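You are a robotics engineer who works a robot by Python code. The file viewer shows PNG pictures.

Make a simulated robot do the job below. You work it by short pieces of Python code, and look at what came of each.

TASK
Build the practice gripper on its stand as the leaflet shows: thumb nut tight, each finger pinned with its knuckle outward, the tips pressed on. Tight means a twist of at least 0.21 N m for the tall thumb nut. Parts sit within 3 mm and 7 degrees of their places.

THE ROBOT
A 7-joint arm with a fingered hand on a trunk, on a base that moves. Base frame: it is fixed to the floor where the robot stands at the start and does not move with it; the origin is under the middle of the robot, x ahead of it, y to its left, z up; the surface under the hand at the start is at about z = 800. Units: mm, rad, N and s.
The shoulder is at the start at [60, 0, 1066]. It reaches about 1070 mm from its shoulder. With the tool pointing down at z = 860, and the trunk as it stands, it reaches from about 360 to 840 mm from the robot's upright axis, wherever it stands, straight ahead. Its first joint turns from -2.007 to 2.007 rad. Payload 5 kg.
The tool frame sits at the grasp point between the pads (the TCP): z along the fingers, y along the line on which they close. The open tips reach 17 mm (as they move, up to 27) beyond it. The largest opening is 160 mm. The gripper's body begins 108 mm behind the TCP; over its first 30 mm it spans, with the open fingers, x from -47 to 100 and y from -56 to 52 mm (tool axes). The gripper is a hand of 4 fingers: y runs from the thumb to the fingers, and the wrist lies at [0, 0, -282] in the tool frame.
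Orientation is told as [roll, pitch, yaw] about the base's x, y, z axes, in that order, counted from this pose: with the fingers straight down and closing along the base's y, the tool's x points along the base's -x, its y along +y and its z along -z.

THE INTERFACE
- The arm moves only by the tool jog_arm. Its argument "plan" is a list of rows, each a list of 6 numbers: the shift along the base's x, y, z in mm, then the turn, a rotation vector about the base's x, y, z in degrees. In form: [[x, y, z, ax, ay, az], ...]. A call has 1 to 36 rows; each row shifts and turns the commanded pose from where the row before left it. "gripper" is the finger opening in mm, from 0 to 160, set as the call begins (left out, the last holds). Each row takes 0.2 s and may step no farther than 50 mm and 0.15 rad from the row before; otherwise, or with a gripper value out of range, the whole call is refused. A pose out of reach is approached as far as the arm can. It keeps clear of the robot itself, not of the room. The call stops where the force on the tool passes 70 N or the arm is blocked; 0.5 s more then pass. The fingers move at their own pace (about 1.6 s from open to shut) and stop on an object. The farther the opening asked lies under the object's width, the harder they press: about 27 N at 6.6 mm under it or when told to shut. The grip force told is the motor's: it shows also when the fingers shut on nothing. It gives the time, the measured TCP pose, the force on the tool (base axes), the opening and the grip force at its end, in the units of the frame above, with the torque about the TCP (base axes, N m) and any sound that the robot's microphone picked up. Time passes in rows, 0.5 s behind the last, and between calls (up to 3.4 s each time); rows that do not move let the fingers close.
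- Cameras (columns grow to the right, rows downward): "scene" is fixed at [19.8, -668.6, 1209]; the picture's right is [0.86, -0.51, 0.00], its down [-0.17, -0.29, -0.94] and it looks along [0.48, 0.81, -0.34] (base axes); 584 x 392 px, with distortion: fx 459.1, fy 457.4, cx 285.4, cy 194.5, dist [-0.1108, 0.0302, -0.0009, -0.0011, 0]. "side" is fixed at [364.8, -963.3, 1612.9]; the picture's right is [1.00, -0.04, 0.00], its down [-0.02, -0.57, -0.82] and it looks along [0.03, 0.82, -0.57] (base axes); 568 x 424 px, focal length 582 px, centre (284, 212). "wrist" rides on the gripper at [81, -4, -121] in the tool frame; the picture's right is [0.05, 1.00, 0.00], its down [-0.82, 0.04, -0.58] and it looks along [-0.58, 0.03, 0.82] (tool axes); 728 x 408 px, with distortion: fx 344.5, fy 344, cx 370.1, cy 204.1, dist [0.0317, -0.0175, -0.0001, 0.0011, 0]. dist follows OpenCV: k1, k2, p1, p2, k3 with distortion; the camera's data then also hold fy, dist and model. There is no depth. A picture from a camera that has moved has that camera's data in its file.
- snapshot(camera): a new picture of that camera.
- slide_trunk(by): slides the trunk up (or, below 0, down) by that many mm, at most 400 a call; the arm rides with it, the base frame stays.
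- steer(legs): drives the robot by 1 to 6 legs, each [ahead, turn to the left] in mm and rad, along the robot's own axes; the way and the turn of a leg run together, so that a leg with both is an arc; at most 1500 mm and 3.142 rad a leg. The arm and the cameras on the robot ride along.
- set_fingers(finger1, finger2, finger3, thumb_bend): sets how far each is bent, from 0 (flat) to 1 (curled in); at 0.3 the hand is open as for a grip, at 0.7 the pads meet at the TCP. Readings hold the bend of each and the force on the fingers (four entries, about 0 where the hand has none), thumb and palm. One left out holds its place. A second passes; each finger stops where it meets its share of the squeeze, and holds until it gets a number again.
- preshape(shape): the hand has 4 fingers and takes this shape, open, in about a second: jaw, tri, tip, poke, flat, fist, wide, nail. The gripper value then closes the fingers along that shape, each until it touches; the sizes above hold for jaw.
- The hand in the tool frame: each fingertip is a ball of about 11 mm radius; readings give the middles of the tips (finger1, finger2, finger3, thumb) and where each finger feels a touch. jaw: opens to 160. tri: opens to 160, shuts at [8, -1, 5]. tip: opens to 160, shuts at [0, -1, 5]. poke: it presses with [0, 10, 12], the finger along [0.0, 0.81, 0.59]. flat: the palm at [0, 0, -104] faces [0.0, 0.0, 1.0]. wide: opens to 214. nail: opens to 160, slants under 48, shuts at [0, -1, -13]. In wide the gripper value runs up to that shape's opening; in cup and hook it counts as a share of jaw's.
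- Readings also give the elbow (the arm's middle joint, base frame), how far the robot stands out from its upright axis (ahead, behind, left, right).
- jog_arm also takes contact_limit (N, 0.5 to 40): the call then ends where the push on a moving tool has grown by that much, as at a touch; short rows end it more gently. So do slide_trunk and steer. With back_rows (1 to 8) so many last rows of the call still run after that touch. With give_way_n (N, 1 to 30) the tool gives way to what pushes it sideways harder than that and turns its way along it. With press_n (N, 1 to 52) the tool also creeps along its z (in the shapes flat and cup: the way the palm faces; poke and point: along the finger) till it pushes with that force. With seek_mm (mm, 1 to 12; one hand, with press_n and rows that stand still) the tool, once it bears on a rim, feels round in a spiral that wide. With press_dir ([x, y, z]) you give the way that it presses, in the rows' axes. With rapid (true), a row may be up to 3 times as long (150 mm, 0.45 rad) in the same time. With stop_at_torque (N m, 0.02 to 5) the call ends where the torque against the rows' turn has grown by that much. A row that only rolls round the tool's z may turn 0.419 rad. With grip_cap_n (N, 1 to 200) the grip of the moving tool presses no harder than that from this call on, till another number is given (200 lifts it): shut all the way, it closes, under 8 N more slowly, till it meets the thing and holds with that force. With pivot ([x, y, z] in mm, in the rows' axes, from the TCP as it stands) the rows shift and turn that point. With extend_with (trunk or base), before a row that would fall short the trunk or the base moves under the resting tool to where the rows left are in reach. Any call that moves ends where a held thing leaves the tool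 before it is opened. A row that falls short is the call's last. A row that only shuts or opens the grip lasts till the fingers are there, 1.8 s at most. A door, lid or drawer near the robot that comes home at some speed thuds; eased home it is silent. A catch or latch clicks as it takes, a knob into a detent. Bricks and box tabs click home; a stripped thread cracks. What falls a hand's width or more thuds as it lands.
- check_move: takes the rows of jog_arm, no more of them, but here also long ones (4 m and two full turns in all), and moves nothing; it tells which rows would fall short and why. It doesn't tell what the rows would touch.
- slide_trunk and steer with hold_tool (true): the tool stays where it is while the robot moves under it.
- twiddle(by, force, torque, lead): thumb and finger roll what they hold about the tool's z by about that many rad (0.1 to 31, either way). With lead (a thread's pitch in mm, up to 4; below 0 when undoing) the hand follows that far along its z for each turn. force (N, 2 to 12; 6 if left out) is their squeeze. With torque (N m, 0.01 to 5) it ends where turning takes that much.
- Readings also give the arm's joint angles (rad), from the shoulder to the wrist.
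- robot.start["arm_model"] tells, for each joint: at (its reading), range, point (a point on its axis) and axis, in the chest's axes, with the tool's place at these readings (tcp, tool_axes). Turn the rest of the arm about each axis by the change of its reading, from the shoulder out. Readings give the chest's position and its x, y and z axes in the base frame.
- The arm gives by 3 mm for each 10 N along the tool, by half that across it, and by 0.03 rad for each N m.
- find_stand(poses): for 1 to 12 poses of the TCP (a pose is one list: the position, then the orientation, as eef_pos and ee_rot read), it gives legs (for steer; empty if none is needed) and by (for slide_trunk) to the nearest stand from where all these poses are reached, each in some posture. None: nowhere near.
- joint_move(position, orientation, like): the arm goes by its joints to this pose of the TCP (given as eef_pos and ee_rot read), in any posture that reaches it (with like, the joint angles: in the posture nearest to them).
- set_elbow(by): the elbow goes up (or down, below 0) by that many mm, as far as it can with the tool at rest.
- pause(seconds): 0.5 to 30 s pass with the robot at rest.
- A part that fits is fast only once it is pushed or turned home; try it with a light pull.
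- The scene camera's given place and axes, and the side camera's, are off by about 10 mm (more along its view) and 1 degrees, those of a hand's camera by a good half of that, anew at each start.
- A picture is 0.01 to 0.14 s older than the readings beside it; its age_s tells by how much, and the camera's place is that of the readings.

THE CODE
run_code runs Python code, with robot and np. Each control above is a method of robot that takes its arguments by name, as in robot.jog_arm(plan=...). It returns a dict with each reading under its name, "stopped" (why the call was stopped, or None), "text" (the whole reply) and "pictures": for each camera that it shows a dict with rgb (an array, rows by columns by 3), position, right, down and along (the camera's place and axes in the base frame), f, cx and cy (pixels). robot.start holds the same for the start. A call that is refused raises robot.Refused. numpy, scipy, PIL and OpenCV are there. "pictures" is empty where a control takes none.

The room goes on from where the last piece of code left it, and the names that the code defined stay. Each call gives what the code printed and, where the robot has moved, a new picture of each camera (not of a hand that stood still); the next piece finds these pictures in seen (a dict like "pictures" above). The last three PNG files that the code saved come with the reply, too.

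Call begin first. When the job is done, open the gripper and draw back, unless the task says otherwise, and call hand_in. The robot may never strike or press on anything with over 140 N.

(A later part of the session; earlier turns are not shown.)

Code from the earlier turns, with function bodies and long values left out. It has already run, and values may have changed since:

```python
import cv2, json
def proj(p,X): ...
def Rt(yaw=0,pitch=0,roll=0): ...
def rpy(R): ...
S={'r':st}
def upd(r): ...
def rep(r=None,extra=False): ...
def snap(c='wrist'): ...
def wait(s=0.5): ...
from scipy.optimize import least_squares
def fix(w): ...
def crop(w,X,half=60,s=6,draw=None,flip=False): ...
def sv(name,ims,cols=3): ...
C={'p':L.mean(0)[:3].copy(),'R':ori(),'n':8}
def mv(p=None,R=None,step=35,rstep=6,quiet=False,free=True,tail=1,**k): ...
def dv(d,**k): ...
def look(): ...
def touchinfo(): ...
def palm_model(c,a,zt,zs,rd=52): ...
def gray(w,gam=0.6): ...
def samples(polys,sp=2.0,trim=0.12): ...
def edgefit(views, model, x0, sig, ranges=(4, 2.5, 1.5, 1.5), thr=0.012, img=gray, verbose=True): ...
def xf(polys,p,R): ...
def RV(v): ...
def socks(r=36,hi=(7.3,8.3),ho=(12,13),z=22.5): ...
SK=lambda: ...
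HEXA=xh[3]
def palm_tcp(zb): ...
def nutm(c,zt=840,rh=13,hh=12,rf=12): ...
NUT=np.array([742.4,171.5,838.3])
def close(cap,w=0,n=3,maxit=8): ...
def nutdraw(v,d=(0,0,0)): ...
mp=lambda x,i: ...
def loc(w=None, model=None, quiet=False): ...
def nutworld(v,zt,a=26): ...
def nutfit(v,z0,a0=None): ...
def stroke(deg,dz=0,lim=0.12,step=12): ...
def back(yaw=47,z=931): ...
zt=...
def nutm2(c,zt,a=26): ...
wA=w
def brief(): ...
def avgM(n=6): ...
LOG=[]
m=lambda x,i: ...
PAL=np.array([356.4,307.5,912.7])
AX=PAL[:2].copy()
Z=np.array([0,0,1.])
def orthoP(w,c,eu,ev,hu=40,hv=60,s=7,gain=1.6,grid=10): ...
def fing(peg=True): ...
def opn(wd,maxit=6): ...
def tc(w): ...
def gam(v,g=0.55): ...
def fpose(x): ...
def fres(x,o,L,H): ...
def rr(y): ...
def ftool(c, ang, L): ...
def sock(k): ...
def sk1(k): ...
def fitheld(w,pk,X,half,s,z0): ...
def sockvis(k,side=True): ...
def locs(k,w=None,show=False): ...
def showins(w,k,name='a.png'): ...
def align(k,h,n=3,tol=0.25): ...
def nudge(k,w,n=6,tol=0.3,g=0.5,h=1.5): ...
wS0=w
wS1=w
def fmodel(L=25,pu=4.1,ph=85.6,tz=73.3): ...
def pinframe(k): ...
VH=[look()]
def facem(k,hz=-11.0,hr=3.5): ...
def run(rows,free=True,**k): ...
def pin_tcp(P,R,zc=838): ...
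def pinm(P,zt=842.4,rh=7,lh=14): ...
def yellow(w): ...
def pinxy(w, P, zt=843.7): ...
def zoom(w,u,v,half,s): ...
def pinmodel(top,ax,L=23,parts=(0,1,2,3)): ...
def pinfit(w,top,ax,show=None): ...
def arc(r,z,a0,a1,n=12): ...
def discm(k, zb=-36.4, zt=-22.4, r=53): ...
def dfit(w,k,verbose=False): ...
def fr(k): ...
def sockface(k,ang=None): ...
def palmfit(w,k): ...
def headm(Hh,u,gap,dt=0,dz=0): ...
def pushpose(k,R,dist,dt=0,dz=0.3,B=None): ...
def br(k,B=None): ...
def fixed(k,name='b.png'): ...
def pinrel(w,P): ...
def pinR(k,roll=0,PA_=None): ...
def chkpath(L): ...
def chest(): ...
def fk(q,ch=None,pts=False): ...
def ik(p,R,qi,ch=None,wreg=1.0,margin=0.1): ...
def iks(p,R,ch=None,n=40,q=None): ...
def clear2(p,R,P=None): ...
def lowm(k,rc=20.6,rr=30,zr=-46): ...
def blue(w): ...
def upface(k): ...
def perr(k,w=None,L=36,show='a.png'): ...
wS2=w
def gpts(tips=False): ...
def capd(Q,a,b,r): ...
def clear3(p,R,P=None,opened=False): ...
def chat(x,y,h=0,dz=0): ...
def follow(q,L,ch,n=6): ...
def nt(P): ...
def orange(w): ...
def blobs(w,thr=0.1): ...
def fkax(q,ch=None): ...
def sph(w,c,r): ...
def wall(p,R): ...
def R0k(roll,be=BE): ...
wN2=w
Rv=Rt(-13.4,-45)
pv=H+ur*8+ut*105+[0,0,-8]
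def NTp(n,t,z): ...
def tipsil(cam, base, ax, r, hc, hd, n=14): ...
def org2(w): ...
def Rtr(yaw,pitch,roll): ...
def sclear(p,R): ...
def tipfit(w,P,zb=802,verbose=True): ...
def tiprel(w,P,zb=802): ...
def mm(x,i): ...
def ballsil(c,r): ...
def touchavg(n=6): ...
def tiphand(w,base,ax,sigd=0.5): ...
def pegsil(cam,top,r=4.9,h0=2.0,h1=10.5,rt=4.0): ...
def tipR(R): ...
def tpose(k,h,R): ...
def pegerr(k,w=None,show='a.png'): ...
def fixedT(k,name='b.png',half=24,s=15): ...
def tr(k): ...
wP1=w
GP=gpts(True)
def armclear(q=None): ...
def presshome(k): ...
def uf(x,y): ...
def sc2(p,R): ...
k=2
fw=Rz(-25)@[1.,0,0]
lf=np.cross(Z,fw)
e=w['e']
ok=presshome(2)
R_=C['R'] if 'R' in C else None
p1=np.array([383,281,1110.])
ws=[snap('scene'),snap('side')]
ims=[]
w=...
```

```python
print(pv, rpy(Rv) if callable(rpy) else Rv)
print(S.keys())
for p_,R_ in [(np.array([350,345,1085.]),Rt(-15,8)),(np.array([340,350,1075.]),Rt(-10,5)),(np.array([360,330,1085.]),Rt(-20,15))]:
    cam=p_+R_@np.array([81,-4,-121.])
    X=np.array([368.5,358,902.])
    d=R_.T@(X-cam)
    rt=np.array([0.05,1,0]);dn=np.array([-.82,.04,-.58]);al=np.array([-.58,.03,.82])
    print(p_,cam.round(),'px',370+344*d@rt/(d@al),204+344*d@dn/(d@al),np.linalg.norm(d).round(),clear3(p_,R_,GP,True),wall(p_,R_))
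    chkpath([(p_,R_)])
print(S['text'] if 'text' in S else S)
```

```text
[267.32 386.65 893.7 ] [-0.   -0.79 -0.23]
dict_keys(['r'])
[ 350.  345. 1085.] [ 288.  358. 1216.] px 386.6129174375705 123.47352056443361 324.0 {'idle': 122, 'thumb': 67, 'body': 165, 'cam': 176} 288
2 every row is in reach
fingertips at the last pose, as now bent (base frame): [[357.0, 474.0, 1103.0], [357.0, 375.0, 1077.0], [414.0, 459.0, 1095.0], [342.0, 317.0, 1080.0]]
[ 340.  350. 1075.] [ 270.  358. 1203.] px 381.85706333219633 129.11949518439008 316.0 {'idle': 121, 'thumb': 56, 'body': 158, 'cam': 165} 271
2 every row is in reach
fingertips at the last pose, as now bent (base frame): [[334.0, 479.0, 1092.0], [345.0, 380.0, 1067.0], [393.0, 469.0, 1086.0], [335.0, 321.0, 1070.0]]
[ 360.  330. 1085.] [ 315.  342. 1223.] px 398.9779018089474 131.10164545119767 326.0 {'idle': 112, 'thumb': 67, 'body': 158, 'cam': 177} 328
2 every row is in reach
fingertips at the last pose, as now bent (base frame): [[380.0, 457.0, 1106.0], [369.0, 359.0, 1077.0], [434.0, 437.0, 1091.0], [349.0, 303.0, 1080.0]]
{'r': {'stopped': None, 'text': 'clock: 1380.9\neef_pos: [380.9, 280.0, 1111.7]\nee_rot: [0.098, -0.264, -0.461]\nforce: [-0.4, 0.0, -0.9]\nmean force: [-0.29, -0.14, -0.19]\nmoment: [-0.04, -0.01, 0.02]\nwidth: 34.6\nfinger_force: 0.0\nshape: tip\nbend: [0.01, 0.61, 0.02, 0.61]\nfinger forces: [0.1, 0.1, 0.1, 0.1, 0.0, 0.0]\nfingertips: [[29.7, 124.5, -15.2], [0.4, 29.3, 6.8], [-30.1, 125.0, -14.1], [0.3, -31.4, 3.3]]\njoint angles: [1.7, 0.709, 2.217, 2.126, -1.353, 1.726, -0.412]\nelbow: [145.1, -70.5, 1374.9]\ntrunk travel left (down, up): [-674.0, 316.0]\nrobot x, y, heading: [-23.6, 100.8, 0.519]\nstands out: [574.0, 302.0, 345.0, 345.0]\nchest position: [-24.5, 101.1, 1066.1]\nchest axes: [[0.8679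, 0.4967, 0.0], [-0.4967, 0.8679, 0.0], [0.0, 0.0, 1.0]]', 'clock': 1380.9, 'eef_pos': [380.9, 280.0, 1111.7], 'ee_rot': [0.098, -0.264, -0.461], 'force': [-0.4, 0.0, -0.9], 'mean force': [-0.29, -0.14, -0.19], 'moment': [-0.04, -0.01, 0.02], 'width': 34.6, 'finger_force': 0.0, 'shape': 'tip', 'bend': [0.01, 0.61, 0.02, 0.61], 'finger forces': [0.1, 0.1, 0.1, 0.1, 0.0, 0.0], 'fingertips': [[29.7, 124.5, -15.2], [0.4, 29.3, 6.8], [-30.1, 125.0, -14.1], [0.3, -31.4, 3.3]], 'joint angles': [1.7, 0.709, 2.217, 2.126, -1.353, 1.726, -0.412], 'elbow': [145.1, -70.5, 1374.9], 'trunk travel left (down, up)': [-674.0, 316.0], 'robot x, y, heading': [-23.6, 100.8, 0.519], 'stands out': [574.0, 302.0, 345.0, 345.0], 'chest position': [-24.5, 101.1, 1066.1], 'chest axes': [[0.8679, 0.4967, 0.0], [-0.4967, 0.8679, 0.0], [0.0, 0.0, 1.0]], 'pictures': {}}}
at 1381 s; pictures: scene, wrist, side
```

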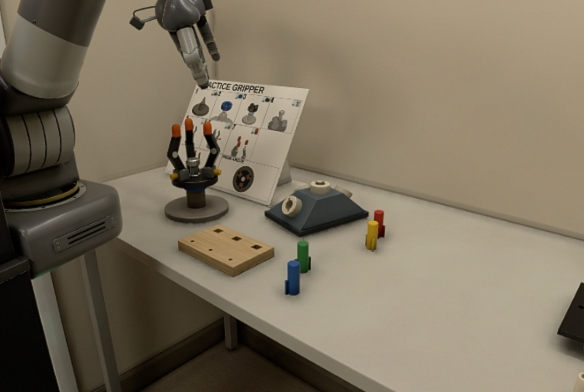

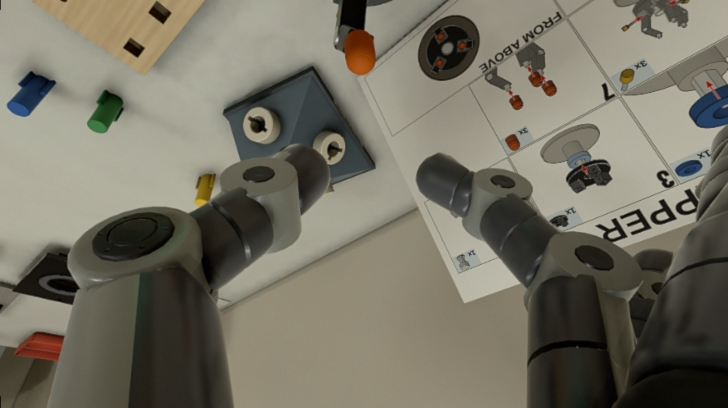

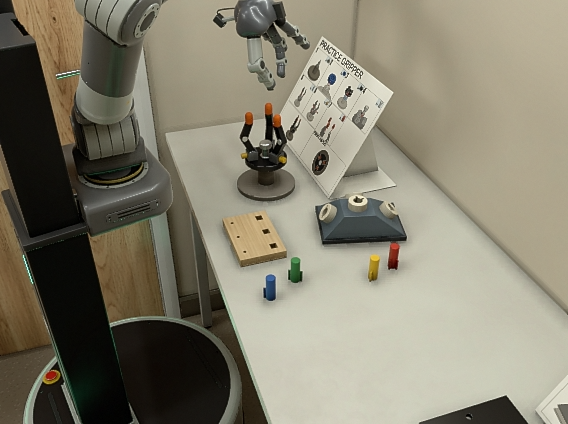

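```python
p_,R_=np.array([340,350,1078.]),Rt(-10,5)
mv(p_,R_,step=20,rstep=4,contact_limit=8)
w=look()
print(S['r']['joint angles'],S['r']['elbow'])
pf=pinframe(0); print(pf)
sv('a.png',[crop(gam(w),np.array([368.5,358,902.]),half=35,s=12)],1)
sv('b.png',[crop(gam(w),np.array([356.4,307.5,930.]),half=100,s=5)],1)
```

```text
t 1385.0 pos [340.4, 350.4, 1076.4] rpy [ 0.2  5.2 -9.9] F [0.3, 1.0, -0.6] M [0.0, -0.02, -0.01] w 34.6 gf 0.0 stop None
[1.34, 0.724, 1.908, 1.977, -1.147, 1.791, -0.7] [221.4, -25.0, 1362.8]
(array([367.61, 354.53, 901.7 ]), array([0.23, 0.97, 0.  ]), 76.6)
at 1385 s; pictures: scene, wrist, side, a.png, b.png
```

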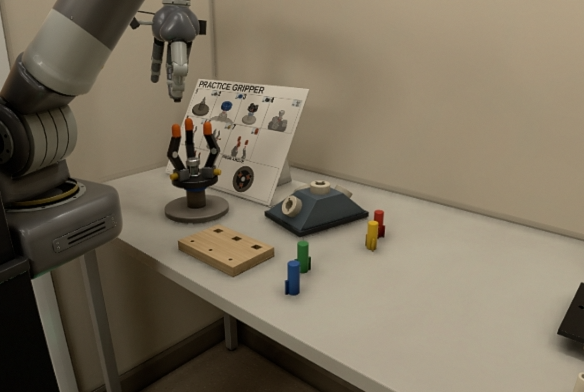

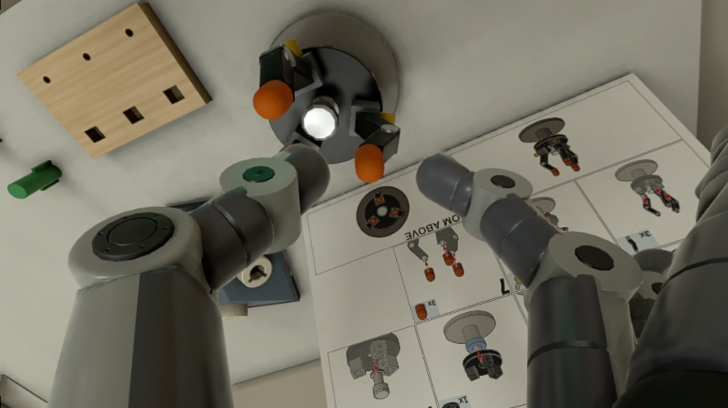

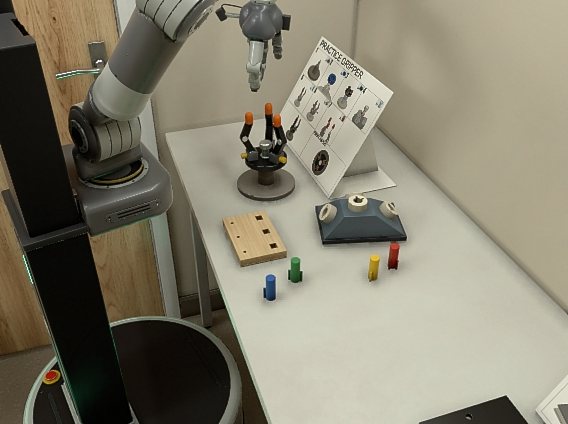

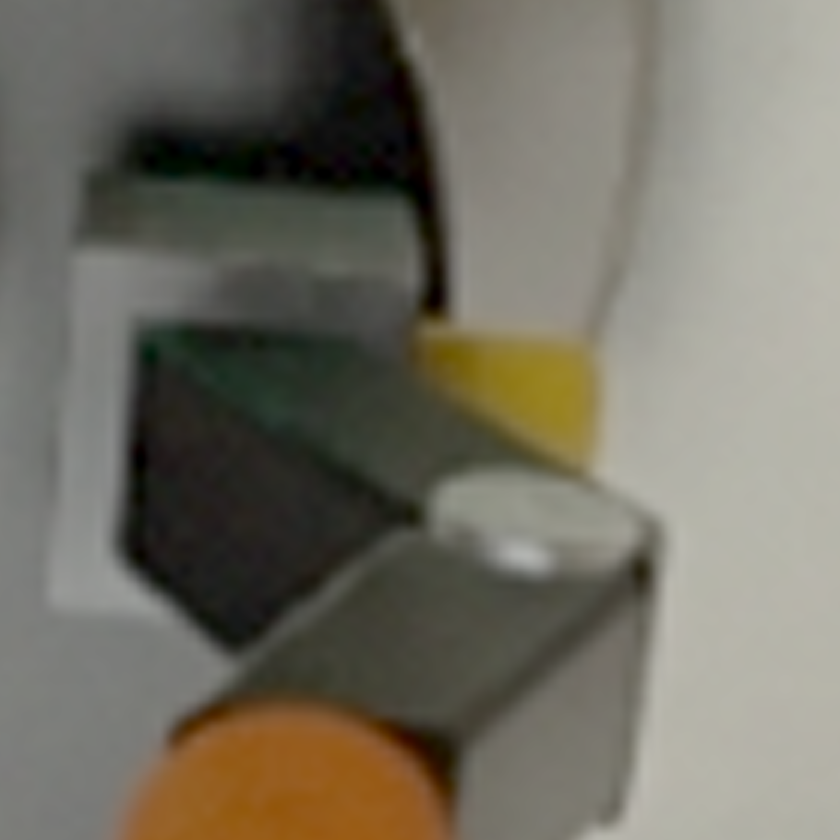

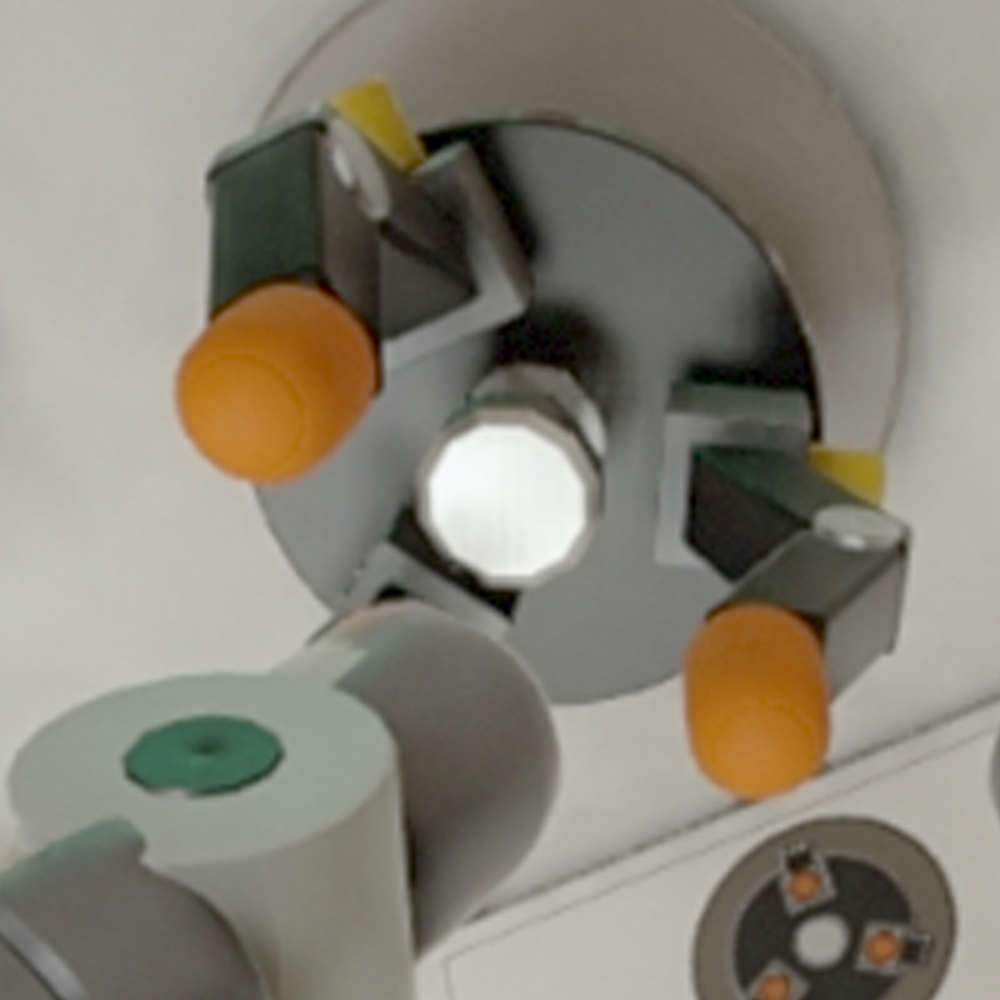

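```python
wFinal=w
def ispic(x): return isinstance(x,dict) and 'rgb' in x
for k_,v_ in list(globals().items()):
    if ispic(v_):
        X=np.array([356.4,307.5,935.])
        try:
            uv_=np.round(proj(v_,X)).ravel()
            print(k_, v_['rgb'].shape, np.round(v_['position']), uv_, round(np.linalg.norm(np.array(v_['position'])-X)))
        except Exception as e: print(k_,e)
    elif isinstance(v_,(list,tuple)) and len(v_) and ispic(v_[0]):
        print(k_,'list',len(v_))
    elif isinstance(v_,dict) and len(v_) and ispic(list(v_.values())[0]):
        print(k_,'dict',list(v_.keys())[:10])
print(LOG if len(str(LOG))<5000 else str(LOG)[-5000:])
print(NUT,AX,HEXA,PAL)
import os,glob
print(glob.glob('*')[:50])
```

```text
seen dict ['scene', 'wrist', 'side']
sc (392, 584, 3) [  20. -669. 1209.] [193. 158.] 1068
sd (424, 568, 3) [ 365. -963. 1613.] [259. 145.] 1440
W1 (408, 728, 3) [ 318.   96. 1234.] [641.  34.] 368
W2 (408, 728, 3) [ 275.  406. 1173.] [ 138. -157.] 271
w (408, 728, 3) [ 275.  355. 1203.] [318. 125.] 284
CAL list 10
VS list 5
CALF list 10
VR list 5
VP list 4
VIEWS list 24
VG list 3
VN list 3
VS2 list 3
Vh list 4
VA list 3
VN2 list 3
Vn list 4
w0 (408, 728, 3) [303.  53. 982.] [ 7.16e+08 -1.22e+09] 264
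wa (408, 728, 3) [391. 551. 983.] [358. 217.] 251
wb (408, 728, 3) [539. 155. 964.] [357. 219.] 239
wA (408, 728, 3) [ 282.  291. 1053.] [370. 187.] 140
VF list 2
TOOLCAM (408, 728, 3) [  76.   -6. -121.] [ 529. -206.] 1136
v1 (408, 728, 3) [  76.   -6. -121.] [ 529. -206.] 1136
w2 (408, 728, 3) [ 254.   84. 1050.] [646. 301.] 271
wS0 (408, 728, 3) [ 369.  272. 1110.] [373.  35.] 179
wS1 (408, 728, 3) [ 165.  387. 1070.] [319. 176.] 247
wq (408, 728, 3) [ 295.   62. 1022.] [838. 344.] 267
VH list 2
w1 (408, 728, 3) [ 245.  126. 1047.] [511. 114.] 241
wc (408, 728, 3) [125. 242. 966.] [362. 214.] 242
wS2 (408, 728, 3) [540. 143. 979.] [367. 199.] 250
wN1 (408, 728, 3) [387. 541. 975.] [382. 225.] 239
wN2 (408, 728, 3) [ 359.  547. 1021.] [432. 170.] 255
wV (408, 728, 3) [131. 414. 927.] [283. 268.] 250
wT1 (408, 728, 3) [ 254.  396. 1066.] [3.89e+09 1.29e+10] 188
wT2 (408, 728, 3) [242. 437. 979.] [538. 680.] 178
VT list 2
wC3 (408, 728, 3) [230. 513. 910.] [359. 390.] 242
VA_ list 4
VC_ list 3
VV list 7
wG (408, 728, 3) [229. 514. 911.] [358. 394.] 243
wH (408, 728, 3) [244. 467. 962.] [393. 518.] 197
ww (408, 728, 3) [244. 467. 962.] [393. 518.] 197
wP1 (408, 728, 3) [ 389.  204. 1133.] [295.  18.] 226
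wH2 (408, 728, 3) [348. 488. 969.] [143. 577.] 184
wB1 (408, 728, 3) [ 628.   37. 1088.] [895. 118.] 413
wB2 (408, 728, 3) [ 677.   45. 1027.] [775. 190.] 424
ws list 2
wFinal (408, 728, 3) [ 275.  355. 1203.] [318. 125.] 284
[]
[742.4 171.5 838.3] [356.4 307.5] 16.89623832352291 [356.4 307.5 912.7]
['now.json', 'a.png', 'c.png', 'printed.txt', 'pics', 'b.png']
at 1385 s; pictures: none, as the robot has not moved
```

```python
def top(w,z,c=np.array([356.4,307.5]),half=22,s=11):
    n_=int(2*half*s)
    gx,gy=np.meshgrid((np.arange(n_)-n_/2)/s,(np.arange(n_)-n_/2)/s)
    X=np.c_[c[0]+gx.ravel(),c[1]-gy.ravel(),np.full(n_*n_,z)]
    uv=np.asarray(proj(w,X)).reshape(n_,n_,2).astype(np.float32)
    return cv2.remap(gam(w,0.8)['rgb'],uv[...,0],uv[...,1],cv2.INTER_CUBIC)
L_=[('wA',wA),('wS0',wS0),('wS1',wS1),('VH0',VH[0]),('VH1',VH[1]),('wP1',wP1),('wS2',wS2),('wN2',wN2),('final',wFinal)]
ims=[]
for nme,w_ in L_:
    im=top(w_,931.).copy()
    cv2.putText(im,nme,(5,25),0,0.8,(255,0,0),2)
    ims.append(im)
    print(nme,{k:w_[k] for k in w_ if k not in('rgb','position','right','down','along','dist','f','fy','cx','cy','model')}, np.round(w_['position']))
sv('a.png',ims,3)
print(zt)
```

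```text
wA {'age_s': 0.081, 'tp': array([355.4, 309.3, 932.4]), 'tR': array([[-0.99, -0.17,  0.  ],
       [-0.17,  0.99, -0.01],
       [ 0.  , -0.01, -1.  ]]), 'raw': {'position': array([ 276.7,  291. , 1053.8]), 'right': array([-0.22,  0.98, -0.  ]), 'down': array([0.8 , 0.18, 0.58]), 'along': array([ 0.56,  0.12, -0.82])}, 'p': array([355.79, 308.6 , 931.82]), 'R': array([[-0.99, -0.17, -0.  ],
       [-0.17,  0.99, -0.01],
       [ 0.  , -0.01, -1.  ]]), 'cp': array([356.7, 307.4, 932.2]), 'cR': array([[-0.98, -0.17, -0.  ],
       [-0.17,  0.98,  0.  ],
       [-0.  , -0.  , -1.  ]]), 'true': array([356.17, 307.62, 932.02]), 'x': array([356.32, 308.38, 912.61,  82.34])} [ 282.  291. 1053.]
wS0 {'age_s': 0.097, 'tp': array([372.7, 350.6, 990.5]), 'tR': array([[-0.27, -0.96, -0.09],
       [-0.96,  0.27,  0.03],
       [-0.  ,  0.1 , -1.  ]]), 'raw': {'position': array([ 364.8,  267.2, 1112.4]), 'right': array([-0.97,  0.22,  0.1 ]), 'down': array([0.23, 0.78, 0.58]), 'along': array([ 0.05,  0.59, -0.81])}, 'p': array([372.1 , 350.28, 990.77]), 'R': array([[-0.27, -0.96, -0.09],
       [-0.96,  0.27,  0.03],
       [-0.  ,  0.1 , -1.  ]]), 'cp': array([372.8, 350.1, 990.5]), 'cR': array([[-0.27, -0.96, -0.09],
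       [-0.96,  0.27,  0.03],
       [-0.  ,  0.1 , -1.  ]]), 'true': array([371.46, 350.73, 990.02]), 'x': array([357.04, 307.05, 913.45,  75.1 ]), 'e': array([ -0.96,   1.24, -18.33])} [ 369.  272. 1110.]
wS1 {'age_s': 0.086, 'tp': array([282.1, 362.3, 992.9]), 'tR': array([[-0.87,  0.25,  0.41],
       [ 0.23,  0.97, -0.11],
       [-0.43,  0.  , -0.9 ]]), 'raw': {'position': array([ 161.2,  389.3, 1068.6]), 'right': array([ 0.21,  0.98, -0.02]), 'down': array([ 0.49, -0.09,  0.87]), 'along': array([ 0.85, -0.19, -0.49])}, 'p': array([282.93, 361.65, 992.67]), 'R': array([[-0.87,  0.26,  0.41],
       [ 0.23,  0.97, -0.11],
       [-0.43,  0.  , -0.9 ]]), 'cp': array([282.82, 361.39, 992.22]), 'cR': array([[-0.87,  0.26,  0.41],
       [ 0.23,  0.97, -0.11],
       [-0.42,  0.  , -0.91]]), 'x': array([357.02, 307.97, 911.57,  75.07])} [ 165.  387. 1070.]
VH0 {'age_s': 0.093, 'tp': array([251.3, 281.9, 956.1]), 'tR': array([[-0.69, -0.26,  0.68],
       [-0.18,  0.97,  0.18],
       [-0.7 , -0.  , -0.71]]), 'raw': {'position': array([114.2, 241.7, 985.2]), 'right': array([-0.29,  0.96, -0.04]), 'down': array([0.16, 0.09, 0.98]), 'along': array([ 0.94,  0.28, -0.17])}, 'p': array([251.82, 282.13, 955.78]), 'R': array([[-0.69, -0.26,  0.68],
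       [-0.18,  0.97,  0.18],
       [-0.7 , -0.  , -0.71]]), 'cp': array([251.4, 281.4, 956. ]), 'cR': array([[-0.69, -0.26,  0.68],
       [-0.18,  0.97,  0.18],
       [-0.7 , -0.  , -0.71]])} [119. 241. 988.]
VH1 {'age_s': 0.093, 'tp': array([275.3, 287.8, 891.6]), 'tR': array([[-0.69, -0.26,  0.68],
       [-0.18,  0.97,  0.18],
       [-0.7 , -0.  , -0.71]]), 'raw': {'position': array([139.1, 245.6, 922.4]), 'right': array([-0.29,  0.96, -0.04]), 'down': array([0.16, 0.09, 0.98]), 'along': array([ 0.94,  0.28, -0.17])}, 'p': array([276.28, 287.01, 892.13]), 'R': array([[-0.69, -0.26,  0.68],
       [-0.18,  0.97,  0.18],
       [-0.7 , -0.  , -0.71]]), 'cp': array([275.51, 286.74, 891.65]), 'cR': array([[-0.69, -0.26,  0.68],
       [-0.18,  0.97,  0.18],
       [-0.7 , -0.  , -0.71]])} [143. 246. 925.]
wP1 {'age_s': 0.085, 'tp': array([ 321.3,  294.8, 1047.3]), 'tR': array([[ 0.44, -0.86, -0.24],
       [-0.83, -0.5 ,  0.26],
       [-0.35,  0.08, -0.93]]), 'raw': {'position': array([ 390. ,  198.8, 1133.2]), 'right': array([-0.84, -0.54,  0.06]), 'down': array([-0.26,  0.5 ,  0.83]), 'along': array([-0.48,  0.68, -0.56])}, 'p': array([ 321.26,  295.53, 1047.26]), 'R': array([[ 0.44, -0.86, -0.24],
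       [-0.83, -0.5 ,  0.26],
       [-0.35,  0.08, -0.93]]), 'cp': array([ 321.25,  295.2 , 1047.6 ]), 'cR': array([[ 0.45, -0.86, -0.24],
       [-0.83, -0.5 ,  0.26],
       [-0.35,  0.08, -0.93]])} [ 389.  204. 1133.]
wS2 {'age_s': 0.082, 'tp': array([435.1, 234.6, 946.5]), 'tR': array([[ 0.52, -0.69, -0.51],
       [-0.48, -0.73,  0.49],
       [-0.71, -0.  , -0.71]]), 'raw': {'position': array([542.4, 138.2, 976.5]), 'right': array([-0.66, -0.75, -0.04]), 'down': array([-0.15,  0.08,  0.98]), 'along': array([-0.74,  0.65, -0.17])}, 'p': array([435.05, 234.47, 946.96]), 'R': array([[ 0.52, -0.69, -0.51],
       [-0.48, -0.73,  0.49],
       [-0.71, -0.  , -0.71]]), 'cp': array([435.15, 233.6 , 946.67]), 'cR': array([[ 0.51, -0.69, -0.51],
       [-0.49, -0.73,  0.49],
       [-0.71, -0.  , -0.71]])} [540. 143. 979.]
wN2 {'age_s': 0.088, 'tp': array([333.5, 413.6, 977.5]), 'tR': array([[ 0.18,  0.97, -0.15],
       [ 0.74, -0.23, -0.63],
       [-0.65,  0.  , -0.76]]), 'raw': {'position': array([ 361.4,  551.7, 1018.2]), 'right': array([ 0.98, -0.19, -0.03]), 'down': array([-0.02, -0.25,  0.97]), 'along': array([-0.19, -0.95, -0.25])}, 'p': array([333.11, 413.5 , 977.4 ]), 'R': array([[ 0.18,  0.97, -0.15],
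       [ 0.74, -0.23, -0.63],
       [-0.65,  0.  , -0.76]]), 'cp': array([334.91, 413.6 , 976.93]), 'cR': array([[ 0.18,  0.97, -0.15],
       [ 0.74, -0.23, -0.63],
       [-0.64,  0.  , -0.77]])} [ 359.  547. 1021.]
final {'age_s': 0.099, 'tp': array([ 340.6,  350.5, 1076.3]), 'tR': array([[-0.98,  0.17, -0.09],
       [ 0.17,  0.99,  0.02],
       [ 0.09,  0.  , -1.  ]]), 'raw': {'position': array([ 270.4,  358. , 1205.4]), 'right': array([0.12, 0.99, 0.01]), 'down': array([ 0.86, -0.11,  0.5 ]), 'along': array([ 0.5 , -0.05, -0.87])}, 'p': array([ 340.33,  350.3 , 1076.22]), 'R': array([[-0.98,  0.17, -0.09],
       [ 0.17,  0.98,  0.02],
       [ 0.09,  0.  , -1.  ]]), 'cp': array([ 340.1,  350.1, 1077.6]), 'cR': array([[-0.98,  0.17, -0.09],
       [ 0.17,  0.98,  0.02],
       [ 0.09,  0.  , -1.  ]])} [ 275.  355. 1203.]
930.7866515098159
at 1385 s; pictures: a.png
```

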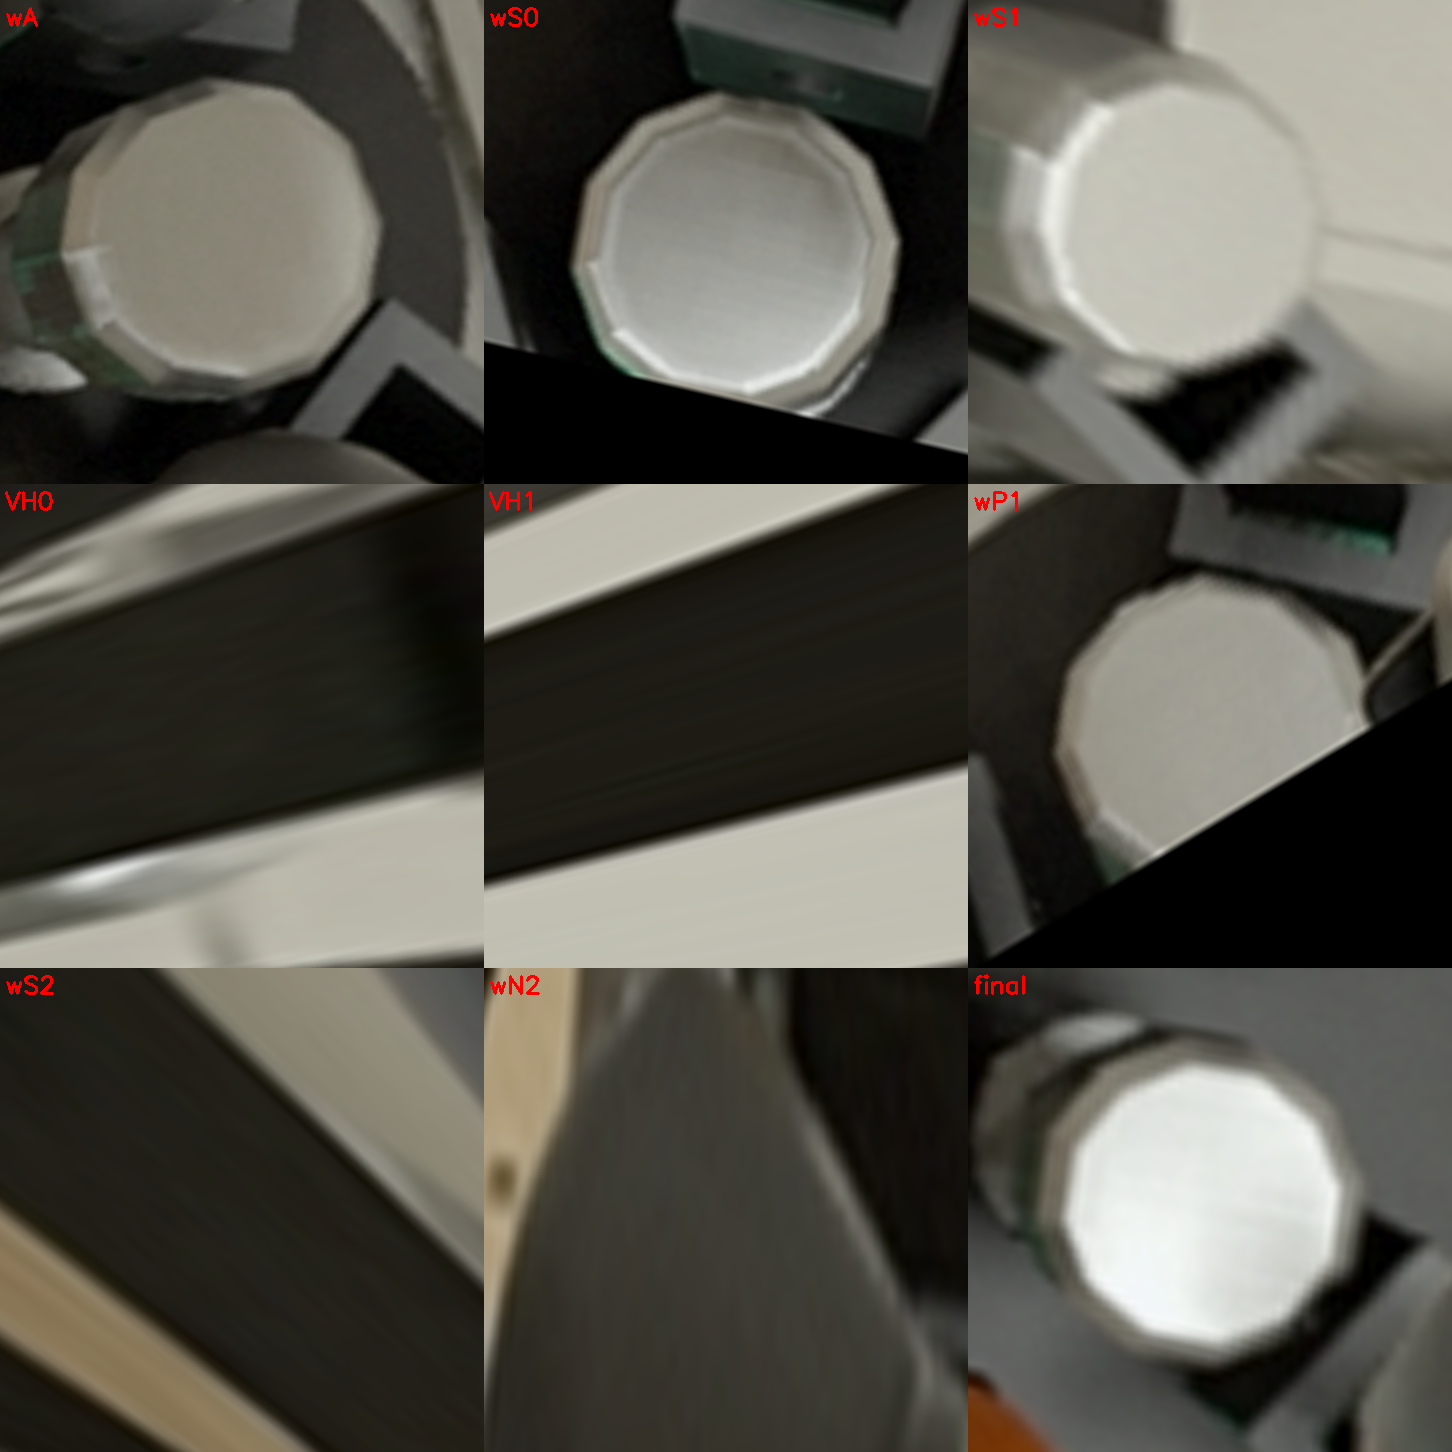

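```python
from scipy.ndimage import map_coordinates, gaussian_filter
def polyfit12(w,z,c0,rlo,rhi,sign,skip=None,s=11,half=22):
    im=top(w,z,half=half,s=s); g=gaussian_filter(im.astype(float).mean(2),1.5); n_=g.shape[0]
    c=np.array(c0,float)
    for it in range(3):
        th=np.radians(np.arange(0,360,1.5)); rs=np.arange(rlo,rhi,0.04)
        P_=[]
        for t_ in th:
            if skip is not None and skip(np.degrees(t_)): continue
            xs=n_/2+(c[0]+rs*np.cos(t_))*s; ys=n_/2-(c[1]+rs*np.sin(t_))*s
            v=map_coordinates(g,[ys,xs],order=1); d=np.gradient(v)*sign
            i=np.argmax(d)
            if 2<i<len(rs)-3: P_.append(c+rs[i]*np.array([np.cos(t_),np.sin(t_)]))
        P_=np.array(P_)
        def res(x):
            q=P_-x[:2]; a=np.arctan2(q[:,1],q[:,0]); r=np.hypot(*q.T)
            da=(a-np.radians(x[3]))%np.radians(30)-np.radians(15)
            return r*np.cos(da)-x[2]
        best=min((least_squares(res,[c[0],c[1],(rlo+rhi)/2,a0],loss='soft_l1',f_scale=0.06) for a0 in(0,10,20)),key=lambda r:r.cost)
        c=best.x[:2]
    x=best.x; J=best.jac; sg=np.median(abs(res(x)))*1.5
    sd_=np.sqrt(np.diag(np.linalg.inv(J.T@J)))*sg
    im=im.copy()
    V=np.array([x[:2]+x[2]/np.cos(np.radians(15))*np.array([np.cos(np.radians(x[3]+30*i)),np.sin(np.radians(x[3]+30*i))]) for i in range(12)])
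    cv2.polylines(im,[np.c_[n_/2+V[:,0]*s,n_/2-V[:,1]*s].round().astype(np.int32)],True,(255,0,0),1,cv2.LINE_AA)
    print('centre',x[:2].round(2),'apothem',x[2].round(2),'angle',round(x[3]%30,2),'+-',sd_[3].round(2),'rms',round(sg,3),len(P_))
    return im
ims=[polyfit12(wS0,931,(0.9,-1.1),13.4,15.8,-1,skip=lambda a:(225<a<330) or 60<a<100),
     polyfit12(wFinal,931,(-0.6,0.8),10.8,13.6,-1),
     polyfit12(wP1,931,(0.2,-1),13.2,15.8,-1,skip=lambda a:(205<a) or a<25)]
sv('a.png',ims,3)
for w_ in (wS0,wS1,wFinal):
    for k_ in range(3):
        try: print(k_,palmfit(w_,k_))
        except Exception as e: print(k_,'x',repr(e)[:60])
```

```text
centre [ 0.82 -1.09] apothem 14.47 angle 4.9 +- 0.22 rms 0.074 145
centre [-0.58  0.41] apothem 12.29 angle 6.43 +- 0.63 rms 0.157 240
centre [ 0.71 -1.11] apothem 14.44 angle 5.26 +- 0.34 rms 0.085 114
fit [-1.51 -3.89  0.79  3.02] n 20 med px 0.3712352241677098 sd [0.51 0.17 1.18 0.24]
0 (array([ 3.43, -2.37,  0.79]), np.float64(79.61693345313988))
fit [-0.23 -1.    0.93  0.37] n 5 med px 0.2613173051635079 sd [0.57 0.59 2.11 0.55]
1 (array([-0.06,  1.03,  0.93]), np.float64(76.97296382413003))
fit [ 0.94  2.3   2.54 -3.21] n 17 med px 0.0504246384205926 sd [0.16 0.18 1.14 0.24]
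2 (array([2.26, 1.03, 2.54]), np.float64(73.38642068552572))
fit [ 0.56  1.26  0.69 -2.2 ] n 29 med px 0.1493463961148397 sd [0.13 1.01 1.08 0.26]
0 (array([-1.1 ,  0.84,  0.69]), np.float64(74.40336368587265))
fit [ 0.21 -1.41  0.31 -1.79] n 36 med px 0.25599350891221734 sd [0.32 0.36 0.53 0.19]
1 (array([-0.61,  1.29,  0.31]), np.float64(74.81008123542037))
fit [-0.05  0.62  4.32 -1.03] n 24 med px 0.3170618743606053 sd [0.54 0.13 0.4  0.29]
2 (array([0.39, 0.49, 4.32]), np.float64(75.5693172888383))
fit [  2.36  -8.4  -23.1   -9.41] n 25 med px 0.15444980519528945 sd [0.17 0.57 2.51 0.27]
0 (array([  8.72,   0.34, -23.1 ]), np.float64(67.19293265760363))
fit [-0.85  0.86 13.59  1.36] n 30 med px 0.3405860089236619 sd [0.16 0.33 2.11 0.6 ]
1 (array([ 1.06, -0.58, 13.59]), np.float64(77.96300812591623))
fit [ 0.28 -1.05  8.64  0.28] n 15 med px 0.20634698055516915 sd [0.76 0.25 1.53 0.35]
2 (array([-0.52, -0.96,  8.64]), np.float64(76.88150707811641))
at 1385 s; pictures: a.png
```

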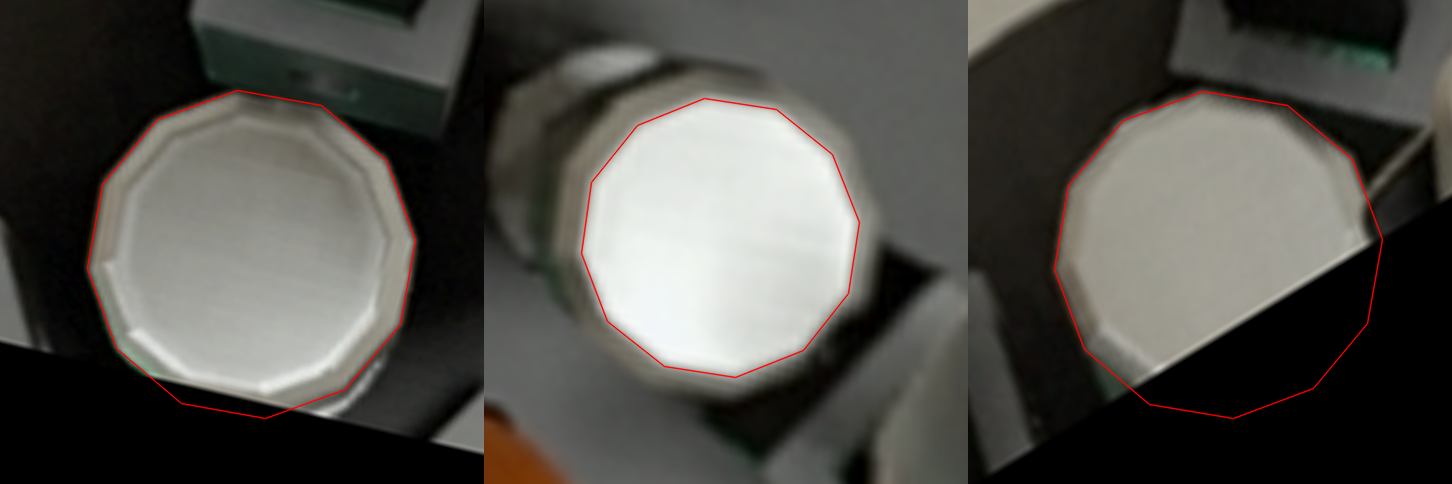

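```python
VF2=[];ims=[]
for p_,R_ in [(np.array([392,303,1062.]),Rt(-10,20)),(np.array([385,290,1062.]),Rt(-10,8)),(np.array([360,300,1062.]),Rt(-10,8))]:
    cl=clear3(p_,R_,GP,True); print(cl,wall(p_,R_))
    assert min(cl.values())>30
    chkpath([(p_,R_)])
    mv(p_,R_,step=15,rstep=3,contact_limit=8)
    w=look(); VF2.append(w)
    ims.append(polyfit12(w,931,(0.3,-0.3),13.4,15.8,-1))
sv('a.png',ims,3)
sv('b.png',[top(VF2[0],925,half=80,s=5.5)],1)
```

```text
{'idle': 92, 'thumb': 42, 'body': 143, 'cam': 156} 364
1 every row is in reach
fingertips at the last pose, as now bent (base frame): [[392.0, 431.0, 1085.0], [396.0, 333.0, 1054.0], [448.0, 421.0, 1065.0], [386.0, 274.0, 1057.0]]
t 1388.8 pos [392.0, 302.9, 1060.3] rpy [ 0.  20.2 -9.9] F [0.5, -0.1, 0.7] M [0.01, -0.02, -0.02] w 34.6 gf 0.2 stop None
centre [0.35 0.16] apothem 14.51 angle 4.36 +- 0.48 rms 0.158 227
{'idle': 78, 'thumb': 45, 'body': 147, 'cam': 152} 348
1 every row is in reach
fingertips at the last pose, as now bent (base frame): [[381.0, 419.0, 1080.0], [390.0, 320.0, 1054.0], [439.0, 409.0, 1072.0], [380.0, 261.0, 1057.0]]
t 1390.9 pos [385.4, 290.7, 1061.0] rpy [-0.1  8.1 -9.9] F [-0.6, -0.4, 1.2] M [0.03, -0.02, 0.04] w 34.6 gf 0.1 stop None
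centre [-0.57 -0.27] apothem 14.62 angle 6.44 +- 0.49 rms 0.159 240
{'idle': 79, 'thumb': 47, 'body': 143, 'cam': 151} 331
1 every row is in reach
fingertips at the last pose, as now bent (base frame): [[356.0, 429.0, 1081.0], [365.0, 330.0, 1055.0], [414.0, 419.0, 1072.0], [355.0, 271.0, 1058.0]]
t 1392.9 pos [360.0, 300.0, 1061.6] rpy [-0.1  8.  -9.9] F [0.7, 0.9, -0.2] M [0.0, -0.05, 0.02] w 34.6 gf 0.0 stop None
centre [-0.37 -0.51] apothem 14.5 angle 6.22 +- 0.5 rms 0.146 232
at 1393 s; pictures: scene, wrist, side, a.png, b.png
```

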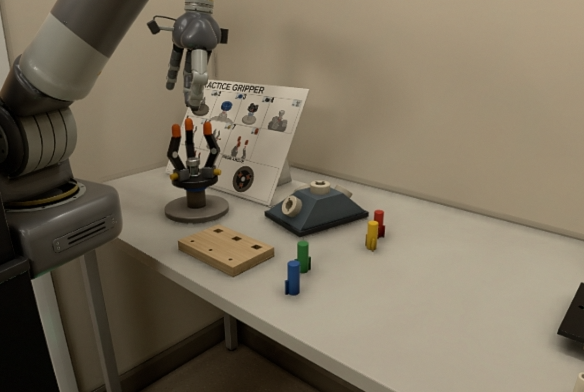

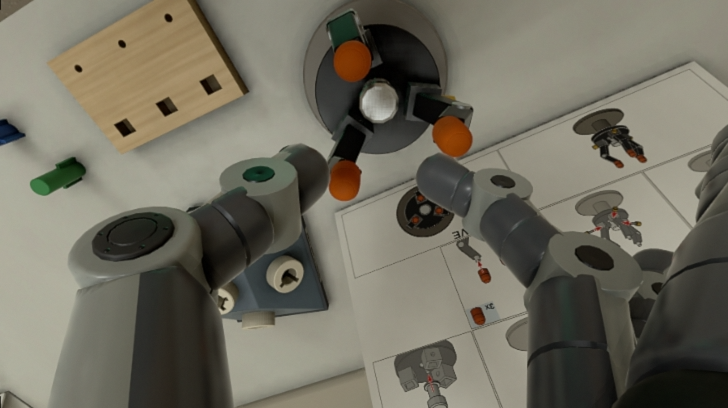

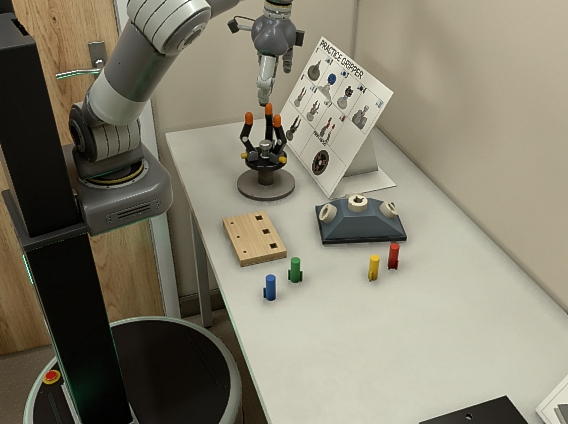

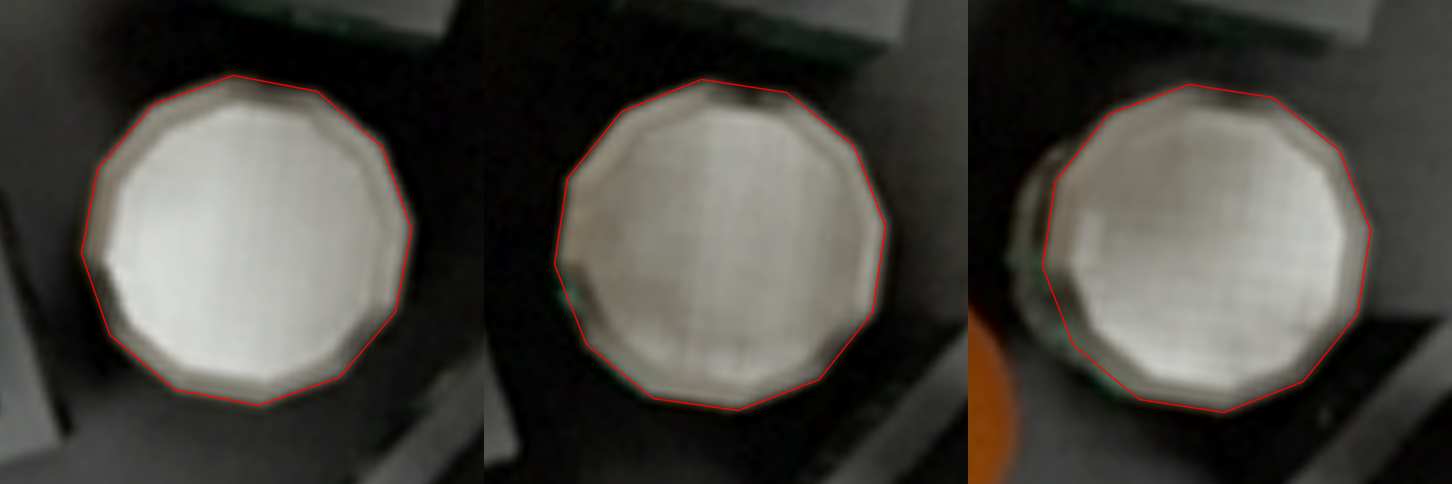

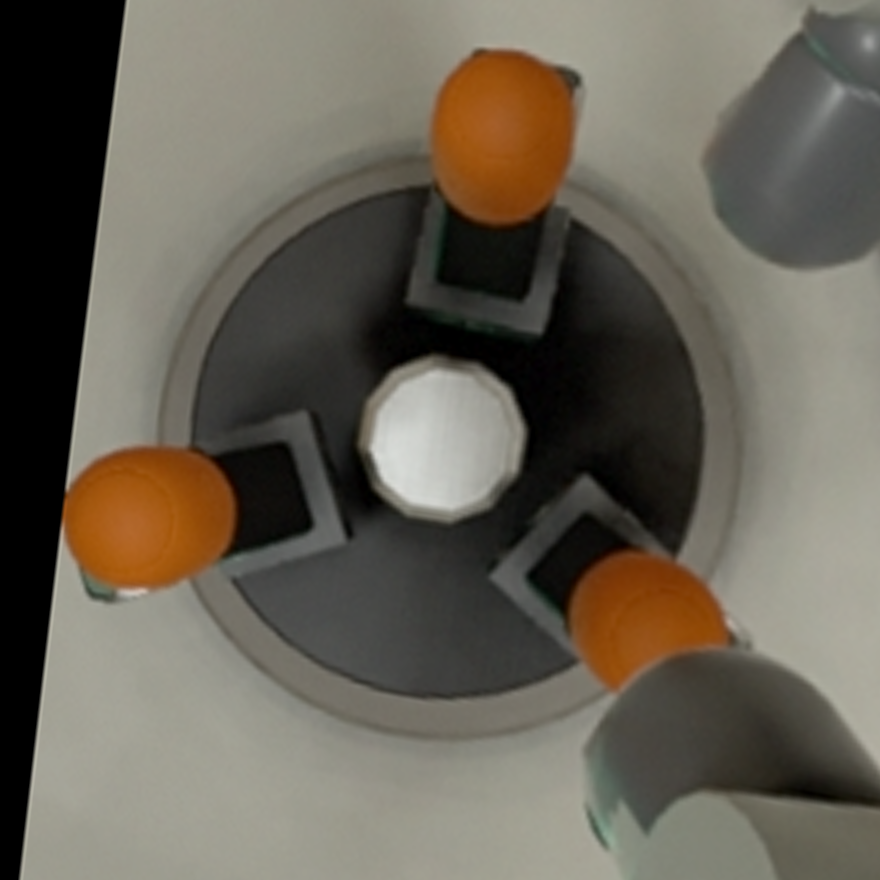

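```python
path=[(np.array([360,300,1120.]),Rt(-10,8)),(np.array([420,170,1130.]),Rt(-10,5)),(np.array([460,40,1120.]),Rt(-5,0))]
for p_,R_ in path: print(clear3(p_,R_,GP,True),wall(p_,R_))
chkpath(path)
for p_,R_ in path:
    mv(p_,R_,step=25,rstep=4)
    assert S['r']['stopped'] is None
print(S['r']['joint angles'],S['r']['elbow'])
r=robot.jog_arm(plan=[[0,0,0,0,0,0]]*8,gripper=160); upd(r); rep()
wait(3.0)
print(S['r']['text'])
ims=[]
for c_ in ('scene','side'):
    w=snap(c_); w=w['pictures'][c_] if 'pictures' in w else w
    u,v=np.round(proj(w,np.array([356.4,307.5,920.]))).ravel()[:2]
    ims.append(zoom(gam(w,0.7),u,v,65,5.5))
sv('a.png',ims,2)
st0=robot.start['pictures']
ims=[]
for c_ in ('scene','side'):
    w=snap(c_); w=w['pictures'][c_] if 'pictures' in w else w
    a_=cv2.resize(st0[c_]['rgb'],(700,490)); b_=cv2.resize(w['rgb'],(700,490)); ims+= [a_,b_]
sv('b.png',ims,2)
```

```text
{'idle': 123, 'thumb': 103, 'body': 201, 'cam': 209} 331
{'idle': 121, 'thumb': 170, 'body': 224, 'cam': 226} 466
{'idle': 151, 'thumb': 279, 'body': 268, 'cam': 280} 591
3 every row is in reach
fingertips at the last pose, as now bent (base frame): [[442.0, 168.0, 1135.0], [464.0, 70.0, 1113.0], [502.0, 163.0, 1135.0], [458.0, 10.0, 1116.0]]
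t 1394.7 pos [360.1, 300.6, 1119.1] rpy [-0.1  8.1 -9.9] F [-0.8, 1.0, -0.2] M [0.0, -0.07, 0.01] w 34.6 gf 0.1 stop None
t 1396.3 pos [419.3, 172.7, 1129.3] rpy [ 0.1  5.  -9.9] F [-0.1, 0.1, 0.4] M [0.0, 0.0, 0.03] w 34.6 gf 0.1 stop None
t 1398.2 pos [459.0, 39.6, 1122.1] rpy [-0.2  0.1 -5.3] F [0.7, 0.0, 1.2] M [-0.03, -0.01, -0.01] w 34.6 gf 0.0 stop None
[1.92, 0.815, 1.887, 1.763, -1.456, 2.047, -1.639] [112.2, -130.7, 1340.9]
t 1401.0 pos [459.1, 39.6, 1122.1] rpy [-0.2  0.1 -5.3] F [-0.1, -0.3, 0.6] M [-0.01, 0.0, -0.01] w 160.0 gf 0.1 stop None
clock: 1404.0
eef_pos: [459.1, 39.6, 1122.1]
ee_rot: [-0.004, 0.001, -0.092]
force: [-0.8, -0.4, 0.2]
mean force: [0.0, 0.07, 0.03]
moment: [0.02, -0.02, 0.03]
width: 160.0
finger_force: 0.0
shape: tip
bend: [0.01, 0.3, 0.02, 0.28]
finger forces: [0.0, 0.1, 0.0, 0.0, 0.0, 0.0]
fingertips: [[29.7, 124.5, -15.2], [0.5, 90.5, 6.9], [-30.1, 125.0, -14.1], [0.1, -92.9, 4.6]]
joint angles: [1.92, 0.815, 1.887, 1.765, -1.456, 2.047, -1.637]
elbow: [112.2, -130.7, 1340.9]
trunk travel left (down, up): [-674.0, 316.0]
robot x, y, heading: [-23.6, 100.8, 0.519]
stands out: [504.0, 302.0, 345.0, 391.0]
chest position: [-24.5, 101.1, 1066.4]
chest axes: [[0.8679, 0.4967, 0.0], [-0.4967, 0.8679, 0.0001], [0.0001, -0.0001, 1.0]]
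at 1404 s; pictures: scene, wrist, side, a.png, b.png
```

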